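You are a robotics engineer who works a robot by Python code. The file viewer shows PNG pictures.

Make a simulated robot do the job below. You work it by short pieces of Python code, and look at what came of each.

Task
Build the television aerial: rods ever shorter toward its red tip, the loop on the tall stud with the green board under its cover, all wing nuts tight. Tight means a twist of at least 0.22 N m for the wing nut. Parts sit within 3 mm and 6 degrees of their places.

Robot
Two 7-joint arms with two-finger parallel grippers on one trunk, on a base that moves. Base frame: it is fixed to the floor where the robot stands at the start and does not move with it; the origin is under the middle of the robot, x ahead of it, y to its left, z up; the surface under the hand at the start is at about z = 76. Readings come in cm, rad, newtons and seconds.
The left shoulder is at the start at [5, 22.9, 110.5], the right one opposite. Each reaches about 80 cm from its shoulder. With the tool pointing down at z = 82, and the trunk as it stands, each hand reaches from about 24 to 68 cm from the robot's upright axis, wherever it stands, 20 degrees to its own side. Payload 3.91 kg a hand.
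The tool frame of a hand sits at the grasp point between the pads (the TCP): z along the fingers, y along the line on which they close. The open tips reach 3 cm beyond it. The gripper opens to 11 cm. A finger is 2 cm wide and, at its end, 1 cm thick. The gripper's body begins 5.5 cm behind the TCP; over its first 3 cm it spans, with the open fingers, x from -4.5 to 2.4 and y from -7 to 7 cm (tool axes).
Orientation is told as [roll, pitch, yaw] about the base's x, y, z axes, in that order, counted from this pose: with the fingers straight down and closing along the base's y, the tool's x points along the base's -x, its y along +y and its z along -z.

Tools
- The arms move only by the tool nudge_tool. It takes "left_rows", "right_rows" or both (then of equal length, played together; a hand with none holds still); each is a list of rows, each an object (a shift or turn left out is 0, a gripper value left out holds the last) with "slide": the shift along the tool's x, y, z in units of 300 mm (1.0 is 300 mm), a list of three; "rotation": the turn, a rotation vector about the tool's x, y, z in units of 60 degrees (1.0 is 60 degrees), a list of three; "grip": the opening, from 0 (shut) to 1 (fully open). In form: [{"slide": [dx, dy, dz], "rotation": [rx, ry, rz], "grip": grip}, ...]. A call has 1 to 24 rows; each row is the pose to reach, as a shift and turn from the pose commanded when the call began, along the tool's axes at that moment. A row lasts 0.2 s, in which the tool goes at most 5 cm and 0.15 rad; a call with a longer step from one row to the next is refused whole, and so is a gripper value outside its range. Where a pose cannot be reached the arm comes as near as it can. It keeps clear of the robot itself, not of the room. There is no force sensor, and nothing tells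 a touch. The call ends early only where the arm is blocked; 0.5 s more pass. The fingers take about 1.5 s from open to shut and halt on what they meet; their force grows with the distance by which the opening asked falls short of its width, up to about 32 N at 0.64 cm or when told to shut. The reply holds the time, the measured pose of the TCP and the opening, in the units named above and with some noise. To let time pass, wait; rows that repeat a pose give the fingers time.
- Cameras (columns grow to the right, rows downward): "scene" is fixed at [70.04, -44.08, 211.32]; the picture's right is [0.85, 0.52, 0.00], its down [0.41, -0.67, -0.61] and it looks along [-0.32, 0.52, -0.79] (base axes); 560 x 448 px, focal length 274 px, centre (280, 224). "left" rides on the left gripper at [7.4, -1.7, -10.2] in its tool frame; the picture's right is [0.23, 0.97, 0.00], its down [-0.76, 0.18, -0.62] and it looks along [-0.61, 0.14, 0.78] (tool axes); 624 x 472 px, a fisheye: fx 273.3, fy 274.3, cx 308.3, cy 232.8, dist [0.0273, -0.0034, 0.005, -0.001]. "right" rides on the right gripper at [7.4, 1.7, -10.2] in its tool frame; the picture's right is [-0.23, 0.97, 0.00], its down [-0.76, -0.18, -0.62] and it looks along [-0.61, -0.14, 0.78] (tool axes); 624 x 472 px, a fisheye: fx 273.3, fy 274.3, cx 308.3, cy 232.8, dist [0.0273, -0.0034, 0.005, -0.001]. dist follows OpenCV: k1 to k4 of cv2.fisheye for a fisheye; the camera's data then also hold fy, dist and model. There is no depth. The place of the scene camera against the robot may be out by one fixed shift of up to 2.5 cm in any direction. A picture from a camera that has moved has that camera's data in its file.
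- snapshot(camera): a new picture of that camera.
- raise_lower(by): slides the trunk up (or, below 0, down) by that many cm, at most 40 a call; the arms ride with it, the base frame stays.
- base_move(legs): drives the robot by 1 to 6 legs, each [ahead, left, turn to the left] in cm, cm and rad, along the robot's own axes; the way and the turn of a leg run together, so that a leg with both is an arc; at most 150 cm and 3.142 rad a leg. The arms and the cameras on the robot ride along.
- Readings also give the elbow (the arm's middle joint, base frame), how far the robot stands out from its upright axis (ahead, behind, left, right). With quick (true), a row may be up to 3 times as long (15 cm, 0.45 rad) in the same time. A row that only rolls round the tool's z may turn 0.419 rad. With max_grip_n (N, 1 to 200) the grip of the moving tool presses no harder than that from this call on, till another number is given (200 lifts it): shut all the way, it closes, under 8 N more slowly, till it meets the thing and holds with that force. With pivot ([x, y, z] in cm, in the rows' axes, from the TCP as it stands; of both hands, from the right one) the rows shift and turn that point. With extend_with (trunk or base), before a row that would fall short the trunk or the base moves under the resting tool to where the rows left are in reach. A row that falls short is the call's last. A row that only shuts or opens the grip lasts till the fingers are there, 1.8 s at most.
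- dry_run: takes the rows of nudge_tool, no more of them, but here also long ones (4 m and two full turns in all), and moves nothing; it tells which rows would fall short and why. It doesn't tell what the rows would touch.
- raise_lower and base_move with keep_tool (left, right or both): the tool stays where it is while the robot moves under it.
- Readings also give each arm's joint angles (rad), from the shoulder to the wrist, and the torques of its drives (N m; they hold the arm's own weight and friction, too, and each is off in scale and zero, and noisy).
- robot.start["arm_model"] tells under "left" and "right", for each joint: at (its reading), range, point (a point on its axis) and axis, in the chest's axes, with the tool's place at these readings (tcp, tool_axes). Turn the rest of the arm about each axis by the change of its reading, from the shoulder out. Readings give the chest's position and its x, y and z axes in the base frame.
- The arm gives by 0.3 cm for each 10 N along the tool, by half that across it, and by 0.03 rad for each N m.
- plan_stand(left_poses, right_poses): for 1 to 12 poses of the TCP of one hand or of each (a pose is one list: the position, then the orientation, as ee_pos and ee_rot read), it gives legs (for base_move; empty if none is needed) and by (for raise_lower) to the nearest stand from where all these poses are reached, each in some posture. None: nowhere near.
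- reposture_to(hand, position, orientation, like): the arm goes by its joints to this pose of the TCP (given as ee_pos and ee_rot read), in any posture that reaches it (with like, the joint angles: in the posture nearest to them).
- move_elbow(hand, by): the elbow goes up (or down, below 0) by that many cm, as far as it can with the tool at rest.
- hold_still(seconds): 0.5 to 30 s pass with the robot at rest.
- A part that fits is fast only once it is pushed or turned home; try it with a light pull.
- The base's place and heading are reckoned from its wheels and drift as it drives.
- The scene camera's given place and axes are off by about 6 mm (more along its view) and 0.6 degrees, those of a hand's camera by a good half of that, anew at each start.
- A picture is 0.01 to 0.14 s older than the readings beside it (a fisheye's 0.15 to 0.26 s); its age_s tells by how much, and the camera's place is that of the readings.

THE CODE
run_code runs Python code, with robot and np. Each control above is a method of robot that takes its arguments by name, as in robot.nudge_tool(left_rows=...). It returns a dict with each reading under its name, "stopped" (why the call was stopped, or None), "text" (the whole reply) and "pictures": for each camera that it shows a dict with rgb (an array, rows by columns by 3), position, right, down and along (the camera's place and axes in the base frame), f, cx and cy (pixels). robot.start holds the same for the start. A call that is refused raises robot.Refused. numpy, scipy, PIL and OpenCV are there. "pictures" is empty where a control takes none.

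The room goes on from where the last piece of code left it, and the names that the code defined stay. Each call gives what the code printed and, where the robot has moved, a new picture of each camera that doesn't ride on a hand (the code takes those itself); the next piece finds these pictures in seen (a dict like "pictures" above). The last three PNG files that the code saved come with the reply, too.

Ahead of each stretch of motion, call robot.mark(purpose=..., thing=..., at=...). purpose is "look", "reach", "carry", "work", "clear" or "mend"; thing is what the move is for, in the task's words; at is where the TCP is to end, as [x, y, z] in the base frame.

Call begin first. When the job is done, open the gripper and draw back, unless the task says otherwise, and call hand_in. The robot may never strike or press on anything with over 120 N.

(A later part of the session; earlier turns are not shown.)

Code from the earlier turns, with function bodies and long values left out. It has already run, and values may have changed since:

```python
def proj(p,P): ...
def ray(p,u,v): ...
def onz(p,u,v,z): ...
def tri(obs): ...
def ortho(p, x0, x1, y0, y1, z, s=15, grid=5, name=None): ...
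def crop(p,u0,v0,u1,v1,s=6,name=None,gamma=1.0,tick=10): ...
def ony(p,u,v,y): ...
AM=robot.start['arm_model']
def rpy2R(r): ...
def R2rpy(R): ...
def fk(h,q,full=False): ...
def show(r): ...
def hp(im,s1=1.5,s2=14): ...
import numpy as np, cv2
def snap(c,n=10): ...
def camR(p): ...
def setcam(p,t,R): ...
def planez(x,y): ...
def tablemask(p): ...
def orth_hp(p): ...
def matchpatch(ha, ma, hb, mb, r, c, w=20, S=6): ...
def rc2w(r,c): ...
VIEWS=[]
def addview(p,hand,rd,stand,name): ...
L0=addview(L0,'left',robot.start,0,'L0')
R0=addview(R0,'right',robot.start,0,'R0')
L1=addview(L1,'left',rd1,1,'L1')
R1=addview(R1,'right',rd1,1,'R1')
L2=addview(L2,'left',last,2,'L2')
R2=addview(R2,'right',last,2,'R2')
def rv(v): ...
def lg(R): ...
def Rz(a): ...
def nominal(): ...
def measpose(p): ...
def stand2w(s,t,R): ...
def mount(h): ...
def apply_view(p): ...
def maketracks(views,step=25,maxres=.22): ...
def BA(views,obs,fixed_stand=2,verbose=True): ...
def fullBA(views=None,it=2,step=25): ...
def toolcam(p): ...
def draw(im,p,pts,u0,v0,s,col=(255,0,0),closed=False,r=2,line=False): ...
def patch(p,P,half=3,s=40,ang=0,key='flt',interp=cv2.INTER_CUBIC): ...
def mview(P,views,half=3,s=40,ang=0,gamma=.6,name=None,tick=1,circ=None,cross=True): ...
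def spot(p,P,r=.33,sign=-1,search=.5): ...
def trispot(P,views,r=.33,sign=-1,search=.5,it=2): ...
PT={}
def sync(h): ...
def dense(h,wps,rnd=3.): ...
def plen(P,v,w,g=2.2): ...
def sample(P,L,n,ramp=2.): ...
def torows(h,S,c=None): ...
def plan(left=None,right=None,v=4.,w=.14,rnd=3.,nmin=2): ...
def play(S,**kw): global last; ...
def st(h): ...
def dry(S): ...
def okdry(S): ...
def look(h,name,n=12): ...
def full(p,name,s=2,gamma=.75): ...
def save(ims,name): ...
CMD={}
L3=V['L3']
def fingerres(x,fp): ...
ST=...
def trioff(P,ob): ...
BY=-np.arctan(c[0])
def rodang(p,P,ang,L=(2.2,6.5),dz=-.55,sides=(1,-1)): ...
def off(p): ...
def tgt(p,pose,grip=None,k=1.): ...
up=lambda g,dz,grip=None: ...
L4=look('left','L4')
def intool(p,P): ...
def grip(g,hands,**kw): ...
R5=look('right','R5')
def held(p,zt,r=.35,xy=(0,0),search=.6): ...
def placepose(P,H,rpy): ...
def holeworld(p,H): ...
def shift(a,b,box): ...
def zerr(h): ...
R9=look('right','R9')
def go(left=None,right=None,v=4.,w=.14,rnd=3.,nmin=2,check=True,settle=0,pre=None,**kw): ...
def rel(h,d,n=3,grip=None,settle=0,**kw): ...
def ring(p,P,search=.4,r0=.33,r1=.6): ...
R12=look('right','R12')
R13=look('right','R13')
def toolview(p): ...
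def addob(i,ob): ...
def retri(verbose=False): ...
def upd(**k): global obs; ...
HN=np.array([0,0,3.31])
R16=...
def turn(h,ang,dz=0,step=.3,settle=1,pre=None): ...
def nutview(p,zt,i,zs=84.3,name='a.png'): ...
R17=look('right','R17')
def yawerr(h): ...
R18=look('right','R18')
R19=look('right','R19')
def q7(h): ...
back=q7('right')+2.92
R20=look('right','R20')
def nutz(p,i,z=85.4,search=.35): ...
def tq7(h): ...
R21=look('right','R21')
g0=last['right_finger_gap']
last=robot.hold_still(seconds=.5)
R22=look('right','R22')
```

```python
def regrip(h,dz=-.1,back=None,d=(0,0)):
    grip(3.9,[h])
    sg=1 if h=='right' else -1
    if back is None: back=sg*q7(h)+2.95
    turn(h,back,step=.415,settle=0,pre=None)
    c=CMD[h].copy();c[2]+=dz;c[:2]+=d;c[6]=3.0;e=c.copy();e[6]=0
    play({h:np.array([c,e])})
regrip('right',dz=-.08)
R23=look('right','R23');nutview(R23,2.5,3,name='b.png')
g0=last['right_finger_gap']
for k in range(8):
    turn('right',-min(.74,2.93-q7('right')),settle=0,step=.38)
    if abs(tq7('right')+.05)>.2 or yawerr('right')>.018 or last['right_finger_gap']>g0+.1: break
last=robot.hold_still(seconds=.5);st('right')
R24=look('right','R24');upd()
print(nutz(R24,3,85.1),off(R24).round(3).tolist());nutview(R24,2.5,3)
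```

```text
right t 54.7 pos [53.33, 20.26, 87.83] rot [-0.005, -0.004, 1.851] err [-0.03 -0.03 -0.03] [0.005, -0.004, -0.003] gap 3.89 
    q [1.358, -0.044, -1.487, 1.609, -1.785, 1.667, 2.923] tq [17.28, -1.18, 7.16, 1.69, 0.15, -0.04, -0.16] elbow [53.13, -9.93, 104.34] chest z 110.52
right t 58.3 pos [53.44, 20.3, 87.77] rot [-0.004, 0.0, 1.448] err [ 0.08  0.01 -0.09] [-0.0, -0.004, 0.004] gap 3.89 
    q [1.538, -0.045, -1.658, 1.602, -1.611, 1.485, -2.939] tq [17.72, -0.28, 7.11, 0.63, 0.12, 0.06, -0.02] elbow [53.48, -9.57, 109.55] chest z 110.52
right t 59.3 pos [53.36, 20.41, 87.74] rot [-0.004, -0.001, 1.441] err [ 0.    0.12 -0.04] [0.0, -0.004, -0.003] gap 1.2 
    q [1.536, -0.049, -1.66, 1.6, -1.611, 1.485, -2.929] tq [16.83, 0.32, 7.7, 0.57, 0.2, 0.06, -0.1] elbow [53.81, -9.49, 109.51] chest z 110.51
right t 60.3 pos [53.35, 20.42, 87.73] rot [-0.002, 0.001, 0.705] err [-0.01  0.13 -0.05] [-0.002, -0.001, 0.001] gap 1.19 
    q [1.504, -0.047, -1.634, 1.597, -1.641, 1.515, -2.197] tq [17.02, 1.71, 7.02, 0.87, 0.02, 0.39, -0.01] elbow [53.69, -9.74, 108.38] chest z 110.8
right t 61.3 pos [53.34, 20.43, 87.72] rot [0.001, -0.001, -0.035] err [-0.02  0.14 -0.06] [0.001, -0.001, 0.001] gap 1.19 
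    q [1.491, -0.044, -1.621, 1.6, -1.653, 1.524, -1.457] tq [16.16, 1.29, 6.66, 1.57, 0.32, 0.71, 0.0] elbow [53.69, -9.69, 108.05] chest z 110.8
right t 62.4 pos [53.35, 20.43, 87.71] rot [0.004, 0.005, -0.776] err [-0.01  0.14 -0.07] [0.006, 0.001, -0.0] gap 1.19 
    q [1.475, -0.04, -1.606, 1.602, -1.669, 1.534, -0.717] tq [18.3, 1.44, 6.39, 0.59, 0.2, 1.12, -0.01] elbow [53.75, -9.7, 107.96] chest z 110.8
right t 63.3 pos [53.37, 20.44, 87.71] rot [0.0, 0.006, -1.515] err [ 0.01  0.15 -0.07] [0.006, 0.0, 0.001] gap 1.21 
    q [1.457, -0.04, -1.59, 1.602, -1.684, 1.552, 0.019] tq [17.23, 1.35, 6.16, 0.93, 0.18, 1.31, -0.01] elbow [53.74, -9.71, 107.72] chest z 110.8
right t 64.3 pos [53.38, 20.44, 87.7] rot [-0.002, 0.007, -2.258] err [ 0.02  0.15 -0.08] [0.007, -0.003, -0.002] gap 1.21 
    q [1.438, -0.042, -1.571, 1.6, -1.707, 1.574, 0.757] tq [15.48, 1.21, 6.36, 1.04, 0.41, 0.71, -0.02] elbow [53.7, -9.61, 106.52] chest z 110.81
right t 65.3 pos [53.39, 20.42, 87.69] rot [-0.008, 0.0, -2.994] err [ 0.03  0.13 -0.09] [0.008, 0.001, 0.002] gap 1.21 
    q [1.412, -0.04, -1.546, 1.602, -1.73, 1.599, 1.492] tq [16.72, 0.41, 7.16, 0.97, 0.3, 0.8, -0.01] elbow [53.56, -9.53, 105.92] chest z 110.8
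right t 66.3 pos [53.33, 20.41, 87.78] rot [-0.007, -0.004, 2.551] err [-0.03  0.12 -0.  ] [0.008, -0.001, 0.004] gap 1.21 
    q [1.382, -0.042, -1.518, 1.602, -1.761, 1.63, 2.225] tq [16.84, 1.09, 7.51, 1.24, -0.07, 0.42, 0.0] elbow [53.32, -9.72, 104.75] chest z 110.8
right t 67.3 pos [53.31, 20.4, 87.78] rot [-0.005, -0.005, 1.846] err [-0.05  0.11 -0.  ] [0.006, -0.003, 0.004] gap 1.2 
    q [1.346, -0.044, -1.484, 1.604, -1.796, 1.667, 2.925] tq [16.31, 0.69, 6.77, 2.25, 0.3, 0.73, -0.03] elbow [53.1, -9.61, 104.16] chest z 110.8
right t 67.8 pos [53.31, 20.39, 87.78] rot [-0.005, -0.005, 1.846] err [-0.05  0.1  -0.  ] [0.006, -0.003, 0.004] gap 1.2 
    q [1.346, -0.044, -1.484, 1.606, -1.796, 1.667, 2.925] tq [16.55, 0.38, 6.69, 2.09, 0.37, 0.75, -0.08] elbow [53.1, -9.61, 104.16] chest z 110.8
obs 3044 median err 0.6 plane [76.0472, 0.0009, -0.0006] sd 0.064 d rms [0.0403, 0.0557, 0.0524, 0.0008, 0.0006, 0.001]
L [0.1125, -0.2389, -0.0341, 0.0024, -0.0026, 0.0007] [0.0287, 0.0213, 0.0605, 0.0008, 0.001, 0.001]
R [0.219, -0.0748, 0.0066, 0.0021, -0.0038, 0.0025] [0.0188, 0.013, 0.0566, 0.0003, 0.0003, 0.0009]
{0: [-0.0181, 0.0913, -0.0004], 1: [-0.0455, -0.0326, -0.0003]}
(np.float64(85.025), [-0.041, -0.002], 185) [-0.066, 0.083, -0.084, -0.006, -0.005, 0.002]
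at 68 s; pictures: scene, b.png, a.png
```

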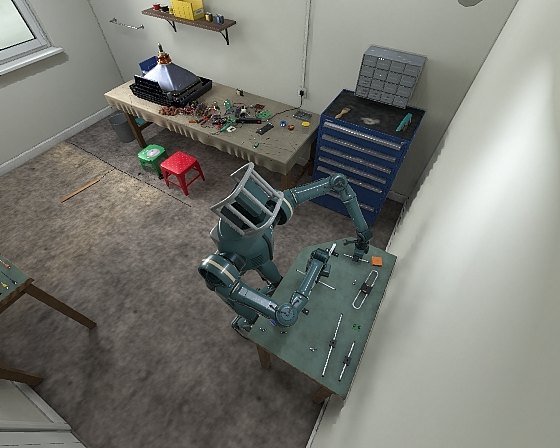

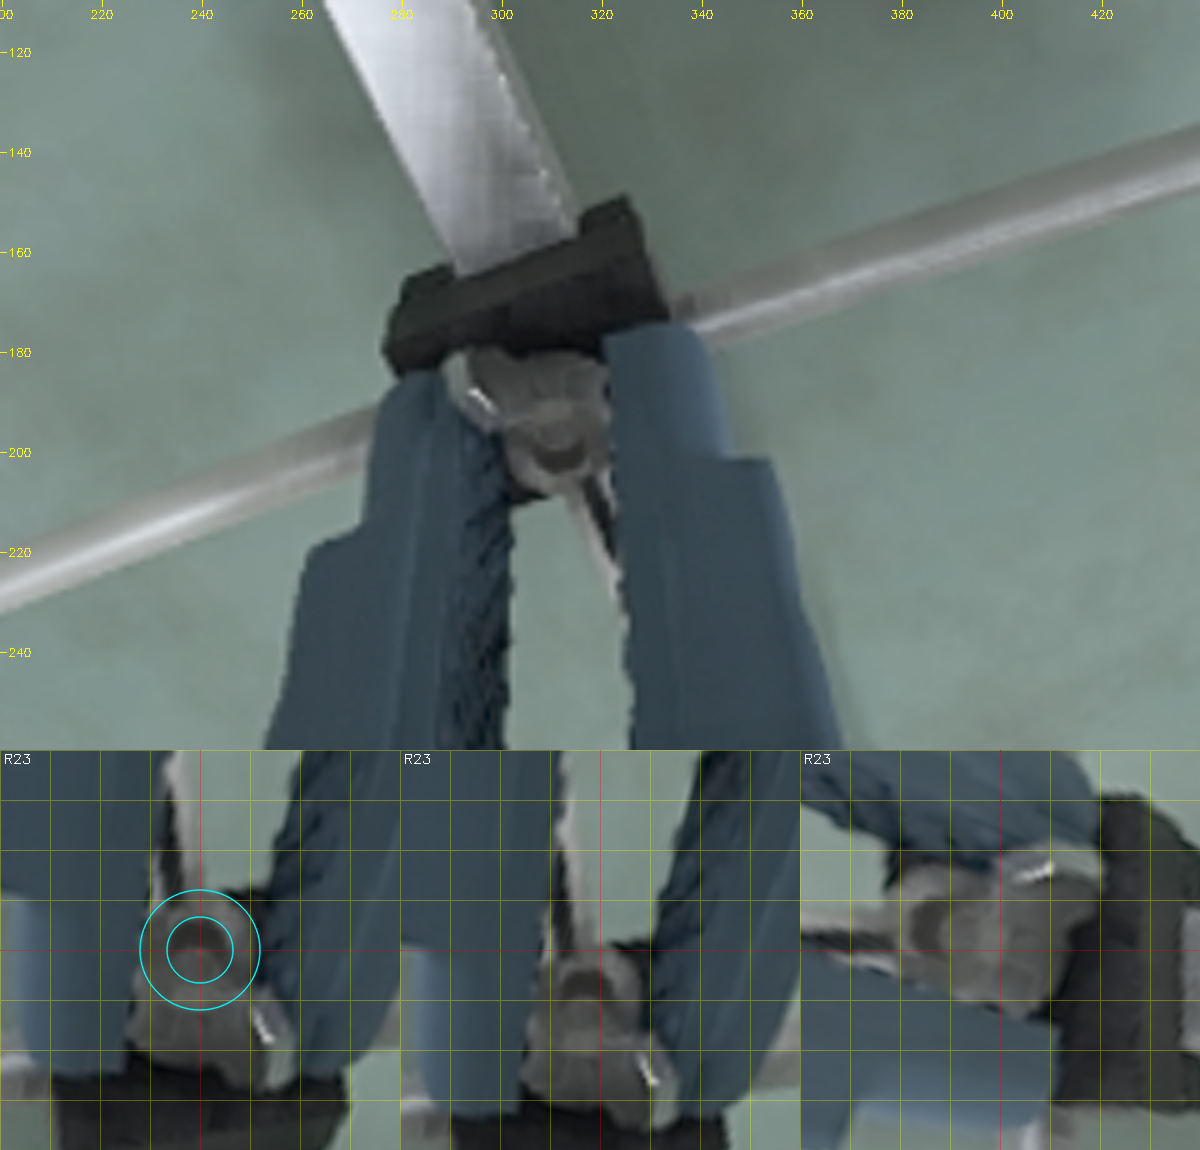

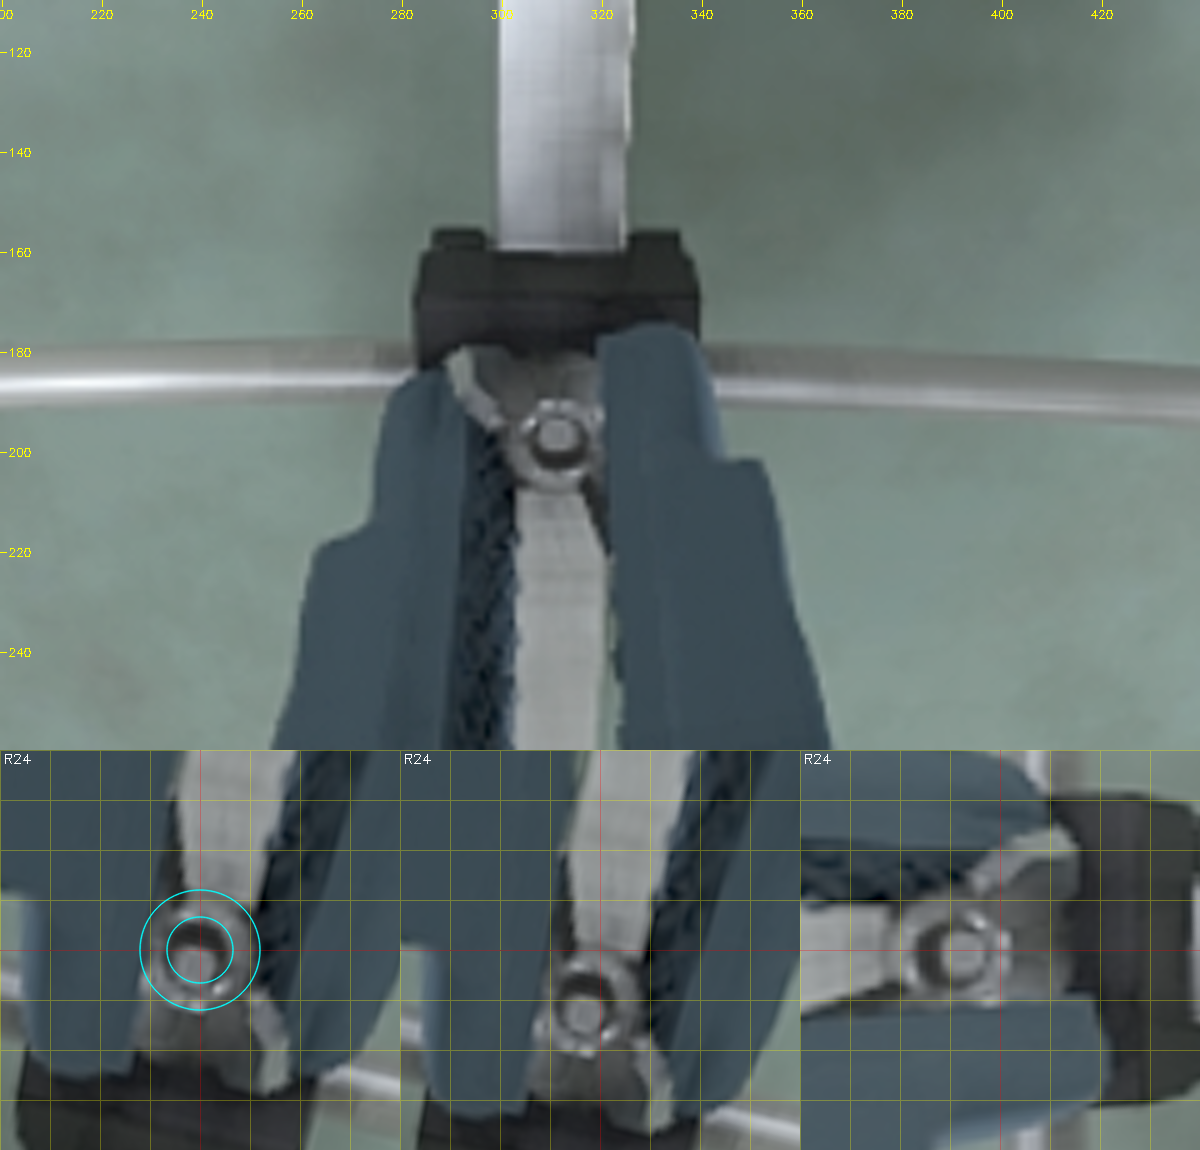

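```python
def st(h):
    de=lg(rpy2R(last[h+'_ee_rot'])@rpy2R(CMD[h][3:6]).T)
    print(h[0].upper(),'t',last['time_s'],last[h+'_ee_pos'],'yaw',round(CMD[h][5],2),'err',np.round(last[h+'_ee_pos']-CMD[h][:3],2),np.round(de,3).tolist(),'gap',last[h+'_finger_gap'],'q7',q7(h),'tq',last[h+'_joint torques'])
regrip('right',dz=-.1,d=(0,.03))
g0=last['right_finger_gap']
for k in range(8):
    turn('right',-min(.74,2.93-q7('right')),settle=0,step=.38)
    if abs(tq7('right')+.05)>.2 or yawerr('right')>.018 or last['right_finger_gap']>g0+.1: break
last=robot.hold_still(seconds=.5);st('right')
R25=look('right','R25');VIEWS[:]=[p for p in VIEWS if p['name'] not in('R15','R19','R21','R23','R22','R11')];upd()
print(nutz(R25,3,85.1),off(R25).round(3).tolist());nutview(R25,2.5,3)
```

```text
R t 68.5 [53.3, 20.09, 87.78] yaw -4.44 err [-0.06 -0.2  -0.  ] [0.002, 0.005, 0.002] gap 3.9 q7 2.923 tq [17.85, -1.28, 7.17, 1.61, 0.16, -0.03, -0.14]
R t 72.1 [53.36, 20.34, 87.65] yaw 1.43 err [ 0.    0.05 -0.13] [-0.004, -0.001, 0.003] gap 3.9 q7 -2.925 tq [16.34, 0.45, 7.6, 0.36, 0.23, -0.08, -0.15]
R t 73.0 [53.34, 20.41, 87.48] yaw 1.43 err [-0.02  0.09 -0.2 ] [-0.003, 0.002, 0.002] gap 1.25 q7 -2.927 tq [16.9, 0.08, 7.54, 0.84, 0.28, 0.03, -0.07]
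R t 74.0 [53.32, 20.42, 87.46] yaw 0.69 err [-0.04  0.1  -0.22] [0.002, 0.003, 0.005] gap 1.25 q7 -2.187 tq [18.59, 1.48, 8.33, 0.24, 0.0, 0.43, 0.01]
R t 74.9 [53.31, 20.44, 87.46] yaw -0.05 err [-0.05  0.12 -0.22] [0.004, 0.002, 0.001] gap 1.25 q7 -1.445 tq [17.61, 1.77, 7.47, 0.41, -0.14, 0.31, 0.0]
R t 75.9 [53.31, 20.46, 87.45] yaw -0.79 err [-0.05  0.14 -0.23] [0.006, -0.001, -0.002] gap 1.25 q7 -0.703 tq [18.59, 1.43, 8.13, 0.8, -0.14, 0.54, -0.03]
R t 77.0 [53.24, 20.38, 87.52] yaw -1.53 err [-0.12  0.06 -0.16] [0.006, -0.003, -0.006] gap 1.24 q7 0.04 tq [17.82, 1.31, 7.47, 1.39, 0.24, 0.89, -0.02]
R t 77.9 [53.26, 20.36, 87.51] yaw -2.27 err [-0.1   0.04 -0.17] [0.008, -0.006, -0.006] gap 1.24 q7 0.778 tq [17.2, 0.11, 7.55, 2.47, 0.61, 0.65, -0.07]
R t 78.8 [53.27, 20.35, 87.51] yaw -3.01 err [-0.09  0.03 -0.17] [0.005, -0.005, -0.004] gap 1.24 q7 1.511 tq [17.27, -0.17, 8.0, 1.66, 0.42, 0.45, -0.06]
R t 80.1 [53.27, 20.34, 87.5] yaw -3.75 err [-0.09  0.02 -0.18] [0.001, -0.003, -0.0] gap 1.24 q7 2.241 tq [20.39, -0.39, 9.19, 2.32, 0.13, 0.07, -0.16]
R t 81.1 [53.26, 20.34, 87.49] yaw -4.44 err [-0.1   0.02 -0.19] [-0.003, 0.0, 0.002] gap 1.24 q7 2.918 tq [20.23, -1.29, 10.05, 1.16, -0.32, -0.07, -0.03]
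R t 81.6 [53.27, 20.34, 87.49] yaw -4.44 err [-0.09  0.02 -0.19] [-0.004, 0.001, 0.002] gap 1.24 q7 2.92 tq [20.65, -0.97, 9.53, 1.46, -0.39, -0.17, -0.03]
obs 2526 median err 0.61 plane [76.033, 0.0009, -0.0005] sd 0.066 d rms [0.0375, 0.0599, 0.0521, 0.0008, 0.0007, 0.001]
L [0.1087, -0.2371, -0.031, 0.0024, -0.0024, 0.0007] [0.03, 0.0217, 0.0616, 0.0009, 0.001, 0.001]
R [0.2311, -0.0733, 0.0055, 0.0018, -0.0039, 0.0026] [0.0211, 0.0139, 0.0578, 0.0004, 0.0004, 0.001]
{0: [-0.0284, 0.0809, -0.0004], 1: [-0.0553, -0.0411, -0.0003]}
(np.float64(84.929), [-0.037, -0.002], 208) [-0.06, 0.065, -0.231, 0.001, 0.004, 0.001]
at 82 s; pictures: scene, a.png
```

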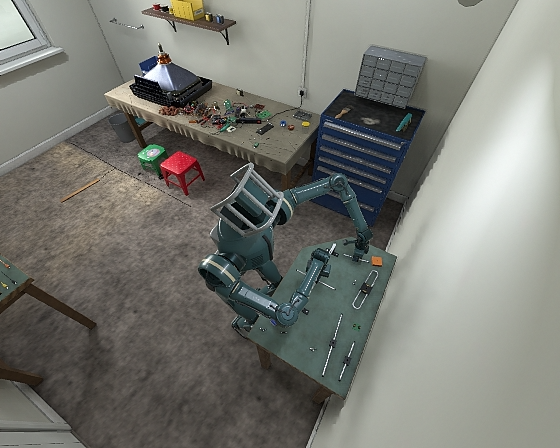

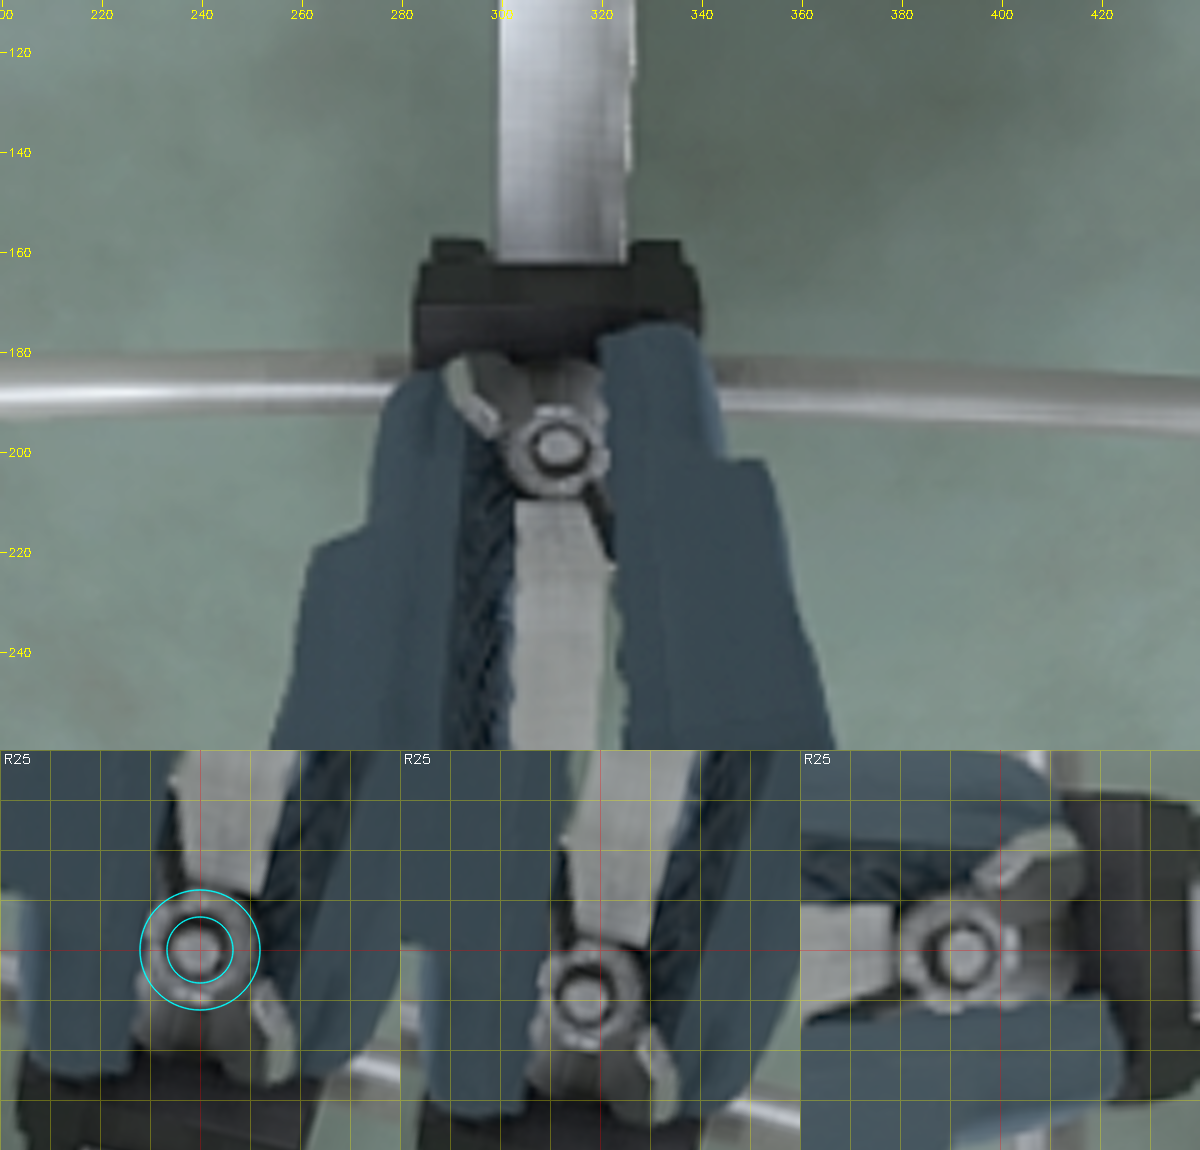

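```python
save([mview([*ST[3][:2],z],[R9,R13,R20,R25],1.9,80,ang=BY,tick=.25,gamma=.5) for z in(84.3,84.1)]+[mview([*ST[3][:2],85.0],[R9,R13,R24,R25],.8,190,tick=.2,gamma=.8,circ=[.2])],'b.png')
print(ST[3])
```

```text
[53.3  20.39 84.97]
at 82 s; pictures: b.png
```

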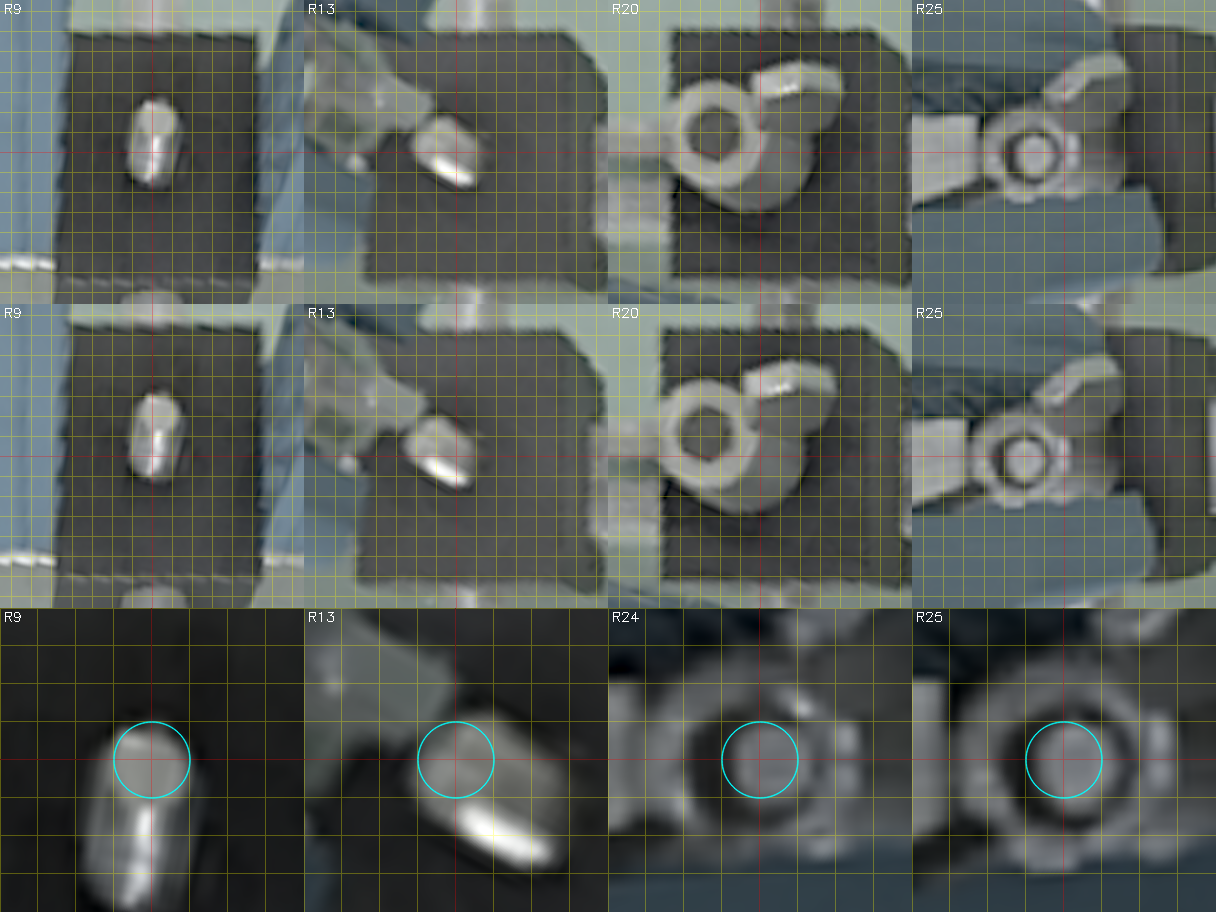

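```python
regrip('right',dz=-.06,d=(0,.0))
g0=last['right_finger_gap']
for k in range(8):
    turn('right',-min(.74,2.93-q7('right')),settle=0,step=.38)
    if abs(tq7('right')+.05)>.2 or yawerr('right')>.018 or last['right_finger_gap']>g0+.1: break
last=robot.hold_still(seconds=.5);st('right')
R26=look('right','R26');VIEWS[:]=[p for p in VIEWS if p['name'] not in('R24',)];upd()
print(nutz(R26,3,85.0),off(R26).round(3).tolist());nutview(R26,2.5,3)
```

```text
R t 83.0 [53.5, 20.37, 87.6] yaw -4.44 err [ 0.14  0.05 -0.08] [-0.004, 0.001, 0.002] gap 3.93 q7 2.915 tq [16.57, -0.43, 7.09, 2.04, 0.09, -0.05, -0.14]
R t 86.6 [53.37, 20.17, 87.62] yaw 1.43 err [ 0.01 -0.15 -0.06] [0.002, -0.0, 0.003] gap 3.93 q7 -2.918 tq [16.55, 0.77, 7.08, 1.11, 0.06, -0.04, -0.02]
R t 87.8 [53.41, 20.12, 87.59] yaw 1.43 err [ 0.05 -0.2  -0.03] [0.002, -0.0, 0.003] gap 1.2 q7 -2.92 tq [17.19, -0.75, 7.91, 1.19, 0.34, -0.3, -0.07]
R t 88.9 [53.25, 20.36, 87.51] yaw 0.69 err [-0.11  0.04 -0.11] [0.002, 0.004, 0.003] gap 1.2 q7 -2.182 tq [16.72, 1.14, 7.27, -0.32, -0.23, -0.18, 0.25]
R t 89.4 [53.26, 20.36, 87.51] yaw 0.69 err [-0.1   0.04 -0.11] [0.001, 0.006, -0.001] gap 1.2 q7 -2.18 tq [17.52, 0.6, 6.89, -0.1, -0.33, -0.11, 0.12]
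obs 2533 median err 0.59 plane [76.021, 0.001, -0.0003] sd 0.066 d rms [0.0385, 0.0583, 0.0515, 0.0008, 0.0007, 0.0011]
L [0.1063, -0.2324, -0.0174, 0.0025, -0.0027, 0.0009] [0.0304, 0.0216, 0.062, 0.0009, 0.001, 0.001]
R [0.224, -0.0693, 0.0099, 0.0018, -0.0038, 0.0027] [0.022, 0.0141, 0.0583, 0.0004, 0.0004, 0.001]
{0: [-0.0245, 0.0889, -0.0005], 1: [-0.0546, -0.0381, -0.0004]}
(np.float64(84.946), [-0.009, 0.016], 196) [-0.158, -0.04, -0.053, 0.005, 0.004, 0.001]
at 89 s; pictures: scene, a.png
```

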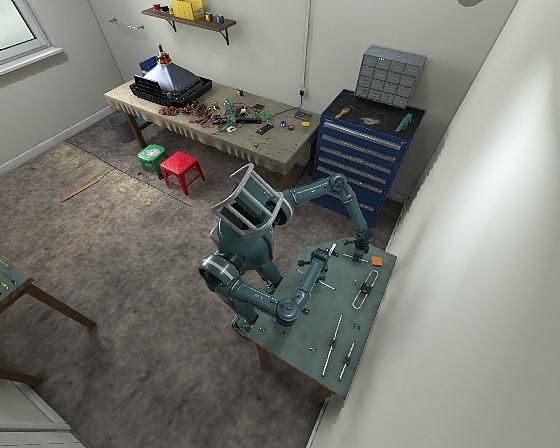

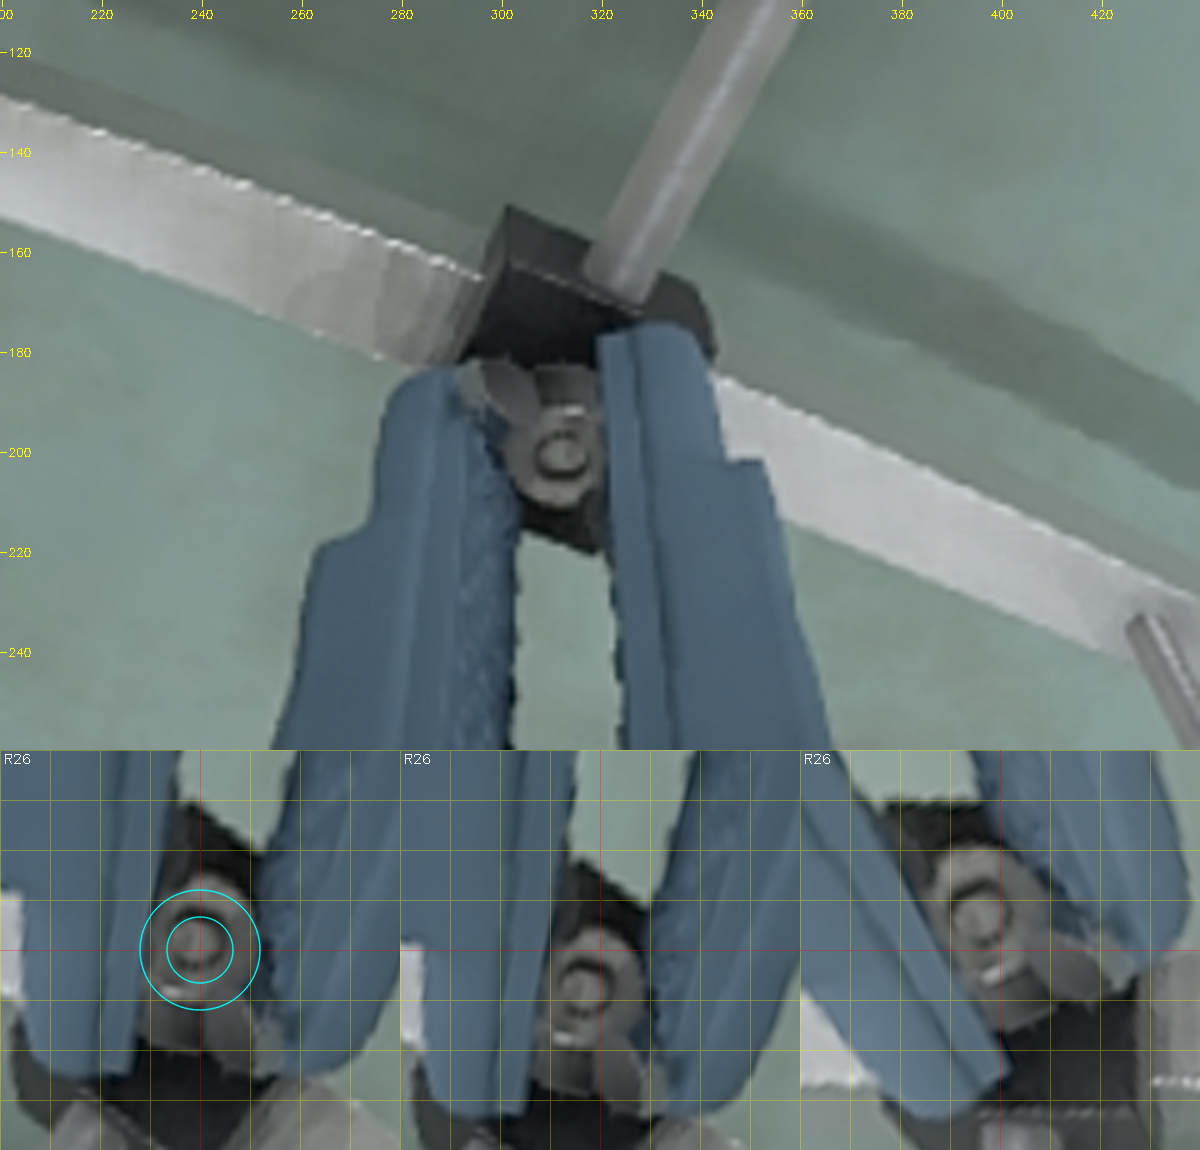

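```python
for k in range(6):
    rel('right',[0,0,0,0,0,-.14],1)
    if tq7('right')>.42 or last['right_finger_gap']>g0+.2: break
last=robot.hold_still(seconds=.5);st('right')
R27=look('right','R27');nutview(R27,2.5,3);VIEWS.pop();
```

```text
R t 89.9 [53.25, 20.37, 87.52] yaw 0.55 err [-0.11  0.05 -0.1 ] [0.007, 0.006, 0.009] gap 1.21 q7 -2.047 tq [17.8, 1.5, 8.1, -0.55, -0.32, 0.03, 0.34]
R t 90.4 [53.25, 20.39, 87.52] yaw 0.41 err [-0.11  0.07 -0.1 ] [0.01, 0.005, 0.013] gap 1.17 q7 -1.911 tq [17.5, 2.12, 6.66, -0.48, -0.58, 0.22, 0.52]
R t 90.9 [53.26, 20.39, 87.52] yaw 0.41 err [-0.1   0.07 -0.1 ] [0.01, 0.005, 0.006] gap 1.17 q7 -1.908 tq [17.97, 2.01, 6.55, -0.28, -0.62, 0.25, 0.47]
at 91 s; pictures: scene, a.png
```

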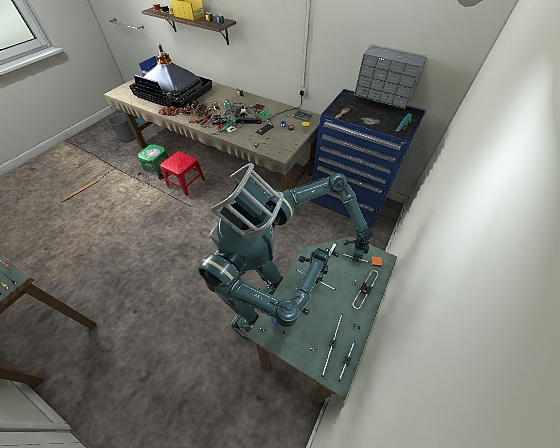

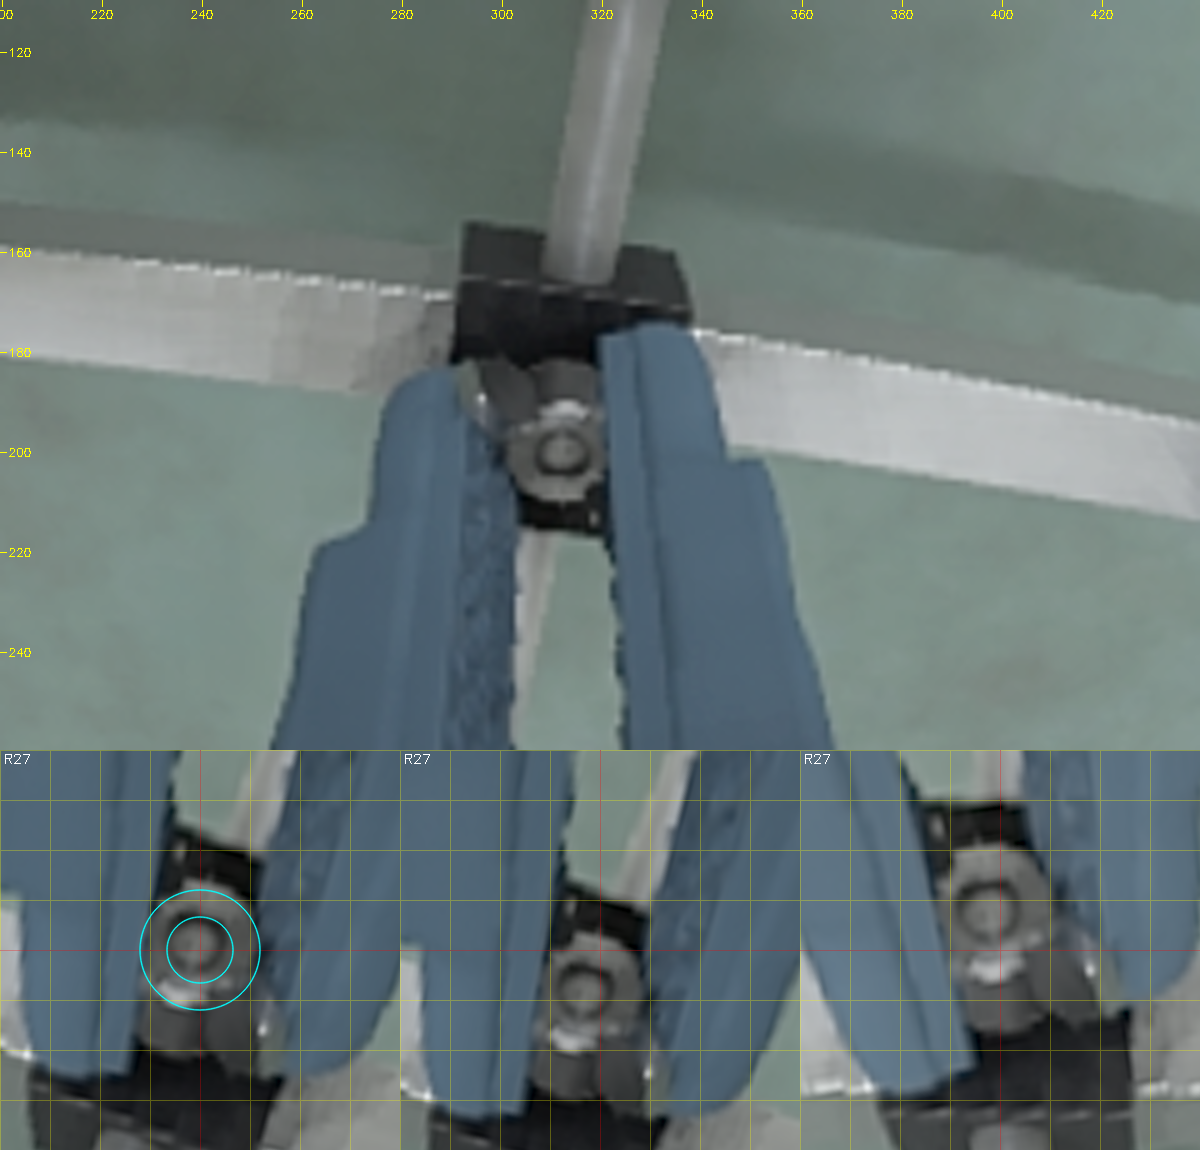

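```python
for n,vs in[('N1',[R0,R1,R2,L0,R5]),('N3',[R0,R1,R2,L2,R5]),('N4',[R0,R1,R2,L1,L2,L3,L4,R5]),('N5',[R0,L1,L2,R5])]:
    PT[n],e=trispot(PT[n],vs,r=.28,search=.3);print(n,PT[n])
save([mview(PT['N1']+[0,0,.8],[R0,R1,R2,R5],2,70,tick=.5),mview(PT['N3']+[0,0,.8],[R0,R1,R2,R5],2,70,tick=.5),mview(PT['N4']+[0,0,.8],[R2,L2,L3,L4],2,70,tick=.5),mview(PT['N5']+[0,0,.8],[R0,L1,L2,R5],2,70,tick=.5)],'a.png')
c=CMD['right'];N=PT['N1'];cl=CMD['left']
wr=[[c[0],c[1],91,0,0,c[5],3.9],[N[0]+2,N[1]+4,90,0,0,.45],[N[0],N[1],82.5,0,0,.45,3.4]]
wl=[[cl[0],cl[1],92,0,0,cl[5]],[ST[1][0],ST[1][1]+2.5,90.6,0,0,BY]]
S=plan(left=wl,right=wr,rnd=[4,5]);dry(S);okdry(S);print(len(S['left']),np.linalg.norm(S['left'][:,:3]-S['right'][:,:3],axis=1))
```

```text
N1 [ 42.89 -12.52  76.77]
N3 [67.16 -8.   76.83]
N4 [70.86 32.78 76.81]
N5 [51.99 49.12 76.8 ]
dry left 16 left hand would fall short: row 9, 10, 11, 12, 13, 14, 15, 16 (row 9: the arm would meet the other arm; short by 2.3 cm and 0.017 rad; the last pose is in reach with the trunk moved by 15.0 cm; with extend_with the robot looks for a place from which the rows are in reach)
dry right 16 right hand would fall short: row 13, 14, 15, 16 (row 13: joint 4 at its end (1 is at the shoulder); short by 0.9 cm and 0.0 rad; the last pose is in reach with the trunk moved by 5.0 cm; with extend_with the robot looks for a place from which the rows are in reach)
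Traceback (most recent call last):
  File "code51", line 8, in <module>
    S=plan(left=wl,right=wr,rnd=[4,5]);dry(S);okdry(S);print(len(S['left']),np.linalg.norm(S['left'][:,:3]-S['right'][:,:3],axis=1))
                                              ~~~~~^^^
RuntimeError: left hand would fall short: row 11, 12, 13, 14, 15, 16 (row 11: joint 1, 2 at its end (1 is at the shoulder); short by 3.1 cm and 0.017 rad; the last pose is in reach with the trunk moved by 15.0 cm; with extend_with the robot looks for a place from which the rows are in reach)
right hand would fall short: row 13, 14, 15, 16 (row 13: joint 4 at its end (1 is at the shoulder); short by 0.9 cm and 0.0 rad; the last pose is in reach with the trunk moved by 5.0 cm; with extend_with the robot looks for a place from which the rows are in reach)
at 91 s; pictures: scene, a.png
```

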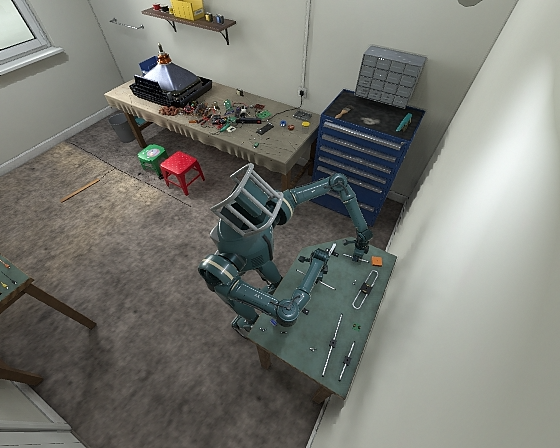

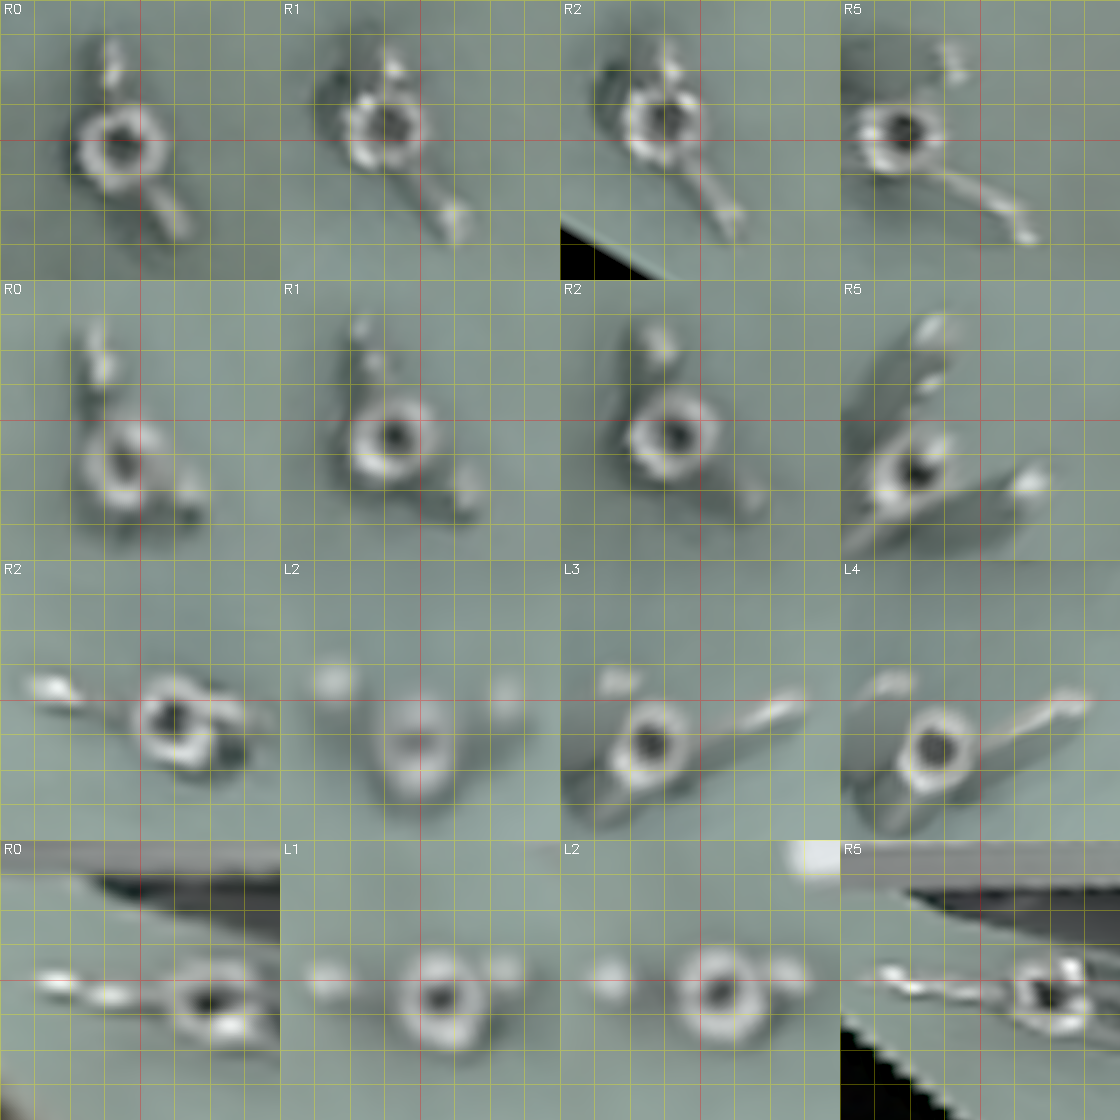

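```python
def ik(h,P,R,q0,it=60,lim=True,margin=0.):
    q=np.array(q0,float);rg=np.array(AM[h]['range'])
    for _ in range(it):
        p,Rt,pts,ax=fk(h,q,True);e=np.r_[(P-p)/30,lg(R@Rt.T)]
        if np.linalg.norm(e)<2e-4: return q,True
        J=np.vstack([np.cross(ax,p-pts).T/30,ax.T]);w=np.ones(7)
        for k in range(3):
            Jw=J*w;dq=w*(Jw.T@np.linalg.solve(Jw@Jw.T+1e-4*np.eye(6),e))
            if not lim: break
            hit=((q<=rg[:,0]+margin+1e-6)&(dq<0))|((q>=rg[:,1]-margin-1e-6)&(dq>0))
            if not hit.any(): break
            w[hit]=0
        q=q+dq*min(1,.4/np.abs(dq).max())
        if lim: q=np.clip(q,rg[:,0]+margin,rg[:,1]-margin)
    return q,False
def tochest(pose,stand):
    x,y,th,z=stand;Q=Rz(-th);return Q@(np.array(pose[:3],float)-[x,y,z]),Q@rpy2R(pose[3:6])
def family(h,pose,stand,q0,n=40):
    # self-motion family through q0's solution, inside the limits
    P,R=tochest(pose,stand);q,ok=ik(h,P,R,q0,margin=.02)
    if not ok: return []
    rg=np.array(AM[h]['range']);out=[q]
    for sg in(1,-1):
        qq=q.copy();prev=None
        for k in range(n):
            p,Rt,pts,ax=fk(h,qq,True);J=np.vstack([np.cross(ax,p-pts).T/30,ax.T]);nv=np.linalg.svd(J)[2][-1]
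            nv=nv*sg if prev is None else nv*np.sign(nv@prev);prev=nv
            qq,ok=ik(h,P,R,qq+.12*nv,lim=False,it=10)
            if not ok or (qq<rg[:,0]).any() or (qq>rg[:,1]).any(): break
            out.append(qq) if sg==1 else out.insert(0,qq)
    return out
for q4 in(.035,.15,.3,.5,2.3,2.513):
    q=np.array(AM['right']['at']);q[3]=q4;pts=fk('right',q,True)[2];print(q4,np.linalg.norm(pts[5]-pts[1]).round(1),end='; ')
print()
qL=np.array(last['left_joint angles']);print(qL)
def rep(h,name,pose,stand,q0):
    F=family(h,pose,stand,q0)
    if not F: print(name,'none');return
    e=lambda q:fk(h,q,True)[2][3].round(0).tolist()
    print(name,len(F),F[0].round(2),e(F[0]),'..',F[-1].round(2),e(F[-1]))
qN=np.array([1.5,.8,1.7,1.6,1.7,1.4,1.9])
for z in(110.5,117,125):
  print('trunk',z)
  for name,pose in[('D',[65.6,47,80.3,0,0,.2]),('s1',[53.8,.9,86.4,0,0,0]),('s1hi',[53.8,2,91,0,0,0]),('loop',[77.3,32.6,80.3,0,0,1.5]),('s4',[53,30,87,0,0,0])]:
    rep('left',name,pose,(17.8,9.76,0,z),qL)
```

```text
0.035 61.1; 0.15 61.1; 0.3 60.9; 0.5 60.1; 2.3 28.6; 2.513 22.7; 
[-1.13  2.33  0.48  1.55 -1.15  0.86 -2.52]
trunk 110.5
D 6 [-1.13  2.33  0.48  1.54 -1.15  0.86 -2.54] [26.0, 45.0, 8.0] .. [-1.04  2.54  0.18  1.54 -0.78  0.67 -2.73] [28.0, 40.0, 11.0]
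s1 none
s1hi none
loop none
s4 7 [-0.83  2.55  0.5   2.22 -1.34  0.78 -1.95] [25.0, 40.0, 16.0] .. [-1.14  2.27  0.9   2.22 -1.54  1.15 -1.89] [25.0, 46.0, 8.0]
trunk 117
D none
s1 none
s1hi none
loop none
s4 2 [-1.11  2.49  0.59  2.16 -1.62  0.81 -1.8 ] [28.0, 41.0, 10.0] .. [-1.06  2.55  0.52  2.16 -1.59  0.74 -1.79] [29.0, 39.0, 11.0]
trunk 125
D none
s1 none
s1hi none
loop none
s4 none
at 91 s; pictures: none, as the robot has not moved
```

```python
qN=np.array([1.7,.7,-1.9,1.6,-1.6,1.3,-2.0])
stand=(17.8,9.76,0,116.5);stand2=(17.8,9.76,.35,114)
for name,pose,s in[('s1',[53.8,.9,86.4,0,0,0],stand),('s1hi',[53.8,2,91,0,0,0],stand),('loop',[77.3,32.6,80.3,0,0,1.5],stand),('s4',[53,30,87,0,0,0],stand),('cover',[76.6,51.4,79.8,0,0,.4],stand),('N4',[70.8,32.8,79.2,0,0,1.47],stand2),('N5',[52,49,79.2,0,0,1.6],stand2),('s4',[53,30,89,0,0,0],stand2),('s5',[52.8,39.3,87.5,0,0,0],stand2)]:
    rep('left',name,pose,s,qN)
def simline(h,qa,qb,stand,n=21):
    out=[]
    for t in np.linspace(0,1,n):
        P,Rt,pts,ax=fk(h,qa+(qb-qa)*t,True);o=np.array([stand[0],stand[1],stand[3]]);Q=Rz(stand[2])
        out.append([*(Q@P+o),np.degrees(np.arccos(-Rt[2,2])),*(Q@pts[3]+o)])
    return np.array(out)
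res=[]
for ps in([65.6,47,97,0,0,.2],[60,47,98,0,0,.1],[55,44,98,0,0,.05]):
    P,R=tochest(ps,stand);qa,ok=ik('left',P,R,qL,margin=.01)
    for pe in([54,40,98,0,0,.03],[54,30,98,0,0,.03],[54,18,97,0,0,.03],[54,8,97,0,0,.03]):
        best=None
        for qb in family('left',pe,stand,qN):
            o=simline('left',qa,qb,stand,13);L=np.linalg.norm(np.diff(o[:,:3],axis=0),axis=1).sum()
            if best is None or L+o[:,3].max()*.3<best[0]: best=(L+o[:,3].max()*.3,L,o,qb)
        _,L,o,qb=best
        print(ps[:3],ok,pe[:3],'len %.0f tilt %.0f'%(L,o[:,3].max()),'min',o[:,:3].min(0).round(0),'max',o[:,:3].max(0).round(0),qb.round(2))
```

```text
s1 26 [ 0.73 -0.13 -1.06  1.58 -2.51  2.   -1.89] [26.0, 17.0, -22.0] .. [ 2.03 -0.37 -2.41  1.58 -0.87  0.68 -1.74] [31.0, 10.0, 11.0]
s1hi 26 [ 0.96 -0.04 -1.17  1.66 -2.2   1.97 -1.7 ] [31.0, 20.0, -17.0] .. [ 2.25 -0.39 -2.44  1.66 -0.56  0.64 -1.95] [28.0, 10.0, 16.0]
loop 28 [ 0.86  0.13 -0.3   0.86 -2.83  1.68 -1.51] [30.0, 26.0, -19.0] .. [ 1.6   0.26 -2.5   0.86 -0.84  0.95 -1.3 ] [35.0, 30.0, -1.0]
s4 26 [ 0.44  0.67 -0.61  2.17 -2.25  2.   -2.23] [17.0, 41.0, -22.0] .. [ 2.04  0.67 -2.54  2.17 -1.61  0.83 -1.81] [28.0, 41.0, 10.0]
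cover 29 [ 1.5   0.49 -2.53  0.57 -0.68  1.04 -2.89] [33.0, 37.0, -4.0] .. [ 0.96  0.37 -0.13  0.57 -2.83  1.54 -2.98] [30.0, 34.0, -15.0]
N4 27 [ 0.94 -0.18 -0.5   0.74 -2.83  1.65 -1.55] [31.0, 17.0, -16.0] .. [ 1.59 -0.14 -2.53  0.74 -0.75  1.01 -1.41] [36.0, 17.0, -1.0]
N5 31 [ 0.4   0.3  -0.21  1.68 -2.75  2.   -1.63] [18.0, 32.0, -27.0] .. [ 1.85  0.62 -2.53  1.68 -1.37  0.77 -1.03] [30.0, 40.0, 5.0]
s4 25 [ 0.93  0.38 -1.02  1.89 -2.09  1.97 -2.26] [29.0, 33.0, -17.0] .. [ 2.22  0.05 -2.56  1.89 -0.89  0.63 -2.36] [31.0, 23.0, 17.0]
s5 24 [ 0.8   0.55 -0.83  1.87 -2.14  1.96 -2.53] [25.0, 38.0, -18.0] .. [ 2.11  0.39 -2.55  1.87 -1.17  0.77 -2.43] [31.0, 34.0, 13.0]
code53:10: RuntimeWarning: invalid value encountered in arccos
  out.append([*(Q@P+o),np.degrees(np.arccos(-Rt[2,2])),*(Q@pts[3]+o)])
[65.6, 47, 97] True [54, 40, 98] len 35 tilt nan min [51. 40. 95.] max [66. 56. 99.] [ 0.71  1.09 -0.54  2.17 -1.75  1.96 -2.26]
[65.6, 47, 97] True [54, 30, 98] len 47 tilt nan min [51. 30. 92.] max [66. 57. 99.] [ 1.    0.86 -0.89  2.2  -1.75  1.96 -1.93]
[65.6, 47, 97] True [54, 18, 97] len 63 tilt nan min [51. 18. 88.] max [66. 58. 98.] [ 1.11  0.48 -1.1   2.07 -1.83  1.97 -1.67]
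[65.6, 47, 97] True [54, 8, 97] len 78 tilt nan min [51.  8. 84.] max [66. 59. 98.] [ 1.17  0.17 -1.19  1.86 -1.89  1.96 -1.56]
[60, 47, 98] True [54, 40, 98] len 25 tilt nan min [51. 40. 96.] max [60. 53. 99.] [ 0.71  1.09 -0.54  2.17 -1.75  1.96 -2.26]
[60, 47, 98] True [54, 30, 98] len 35 tilt nan min [51. 30. 93.] max [60. 53. 98.] [ 1.    0.86 -0.89  2.2  -1.75  1.96 -1.93]
[60, 47, 98] True [54, 18, 97] len 50 tilt nan min [51. 18. 89.] max [60. 53. 98.] [ 1.11  0.48 -1.1   2.07 -1.83  1.97 -1.67]
[60, 47, 98] True [54, 8, 97] len 64 tilt nan min [52.  8. 86.] max [60. 54. 98.] [ 1.17  0.17 -1.19  1.86 -1.89  1.96 -1.56]
[55, 44, 98] True [54, 40, 98] len 18 tilt nan min [51. 40. 96.] max [55. 49. 99.] [ 0.71  1.09 -0.54  2.17 -1.75  1.96 -2.26]
[55, 44, 98] True [54, 30, 98] len 27 tilt nan min [50. 30. 94.] max [55. 48. 98.] [ 1.    0.86 -0.89  2.2  -1.75  1.96 -1.93]
[55, 44, 98] True [54, 18, 97] len 41 tilt nan min [51. 18. 91.] max [55. 48. 98.] [ 1.11  0.48 -1.1   2.07 -1.83  1.97 -1.67]
[55, 44, 98] True [54, 8, 97] len 53 tilt nan min [52.  8. 88.] max [56. 49. 98.] [ 1.17  0.17 -1.19  1.86 -1.89  1.96 -1.56]
at 91 s; pictures: none, as the robot has not moved
```

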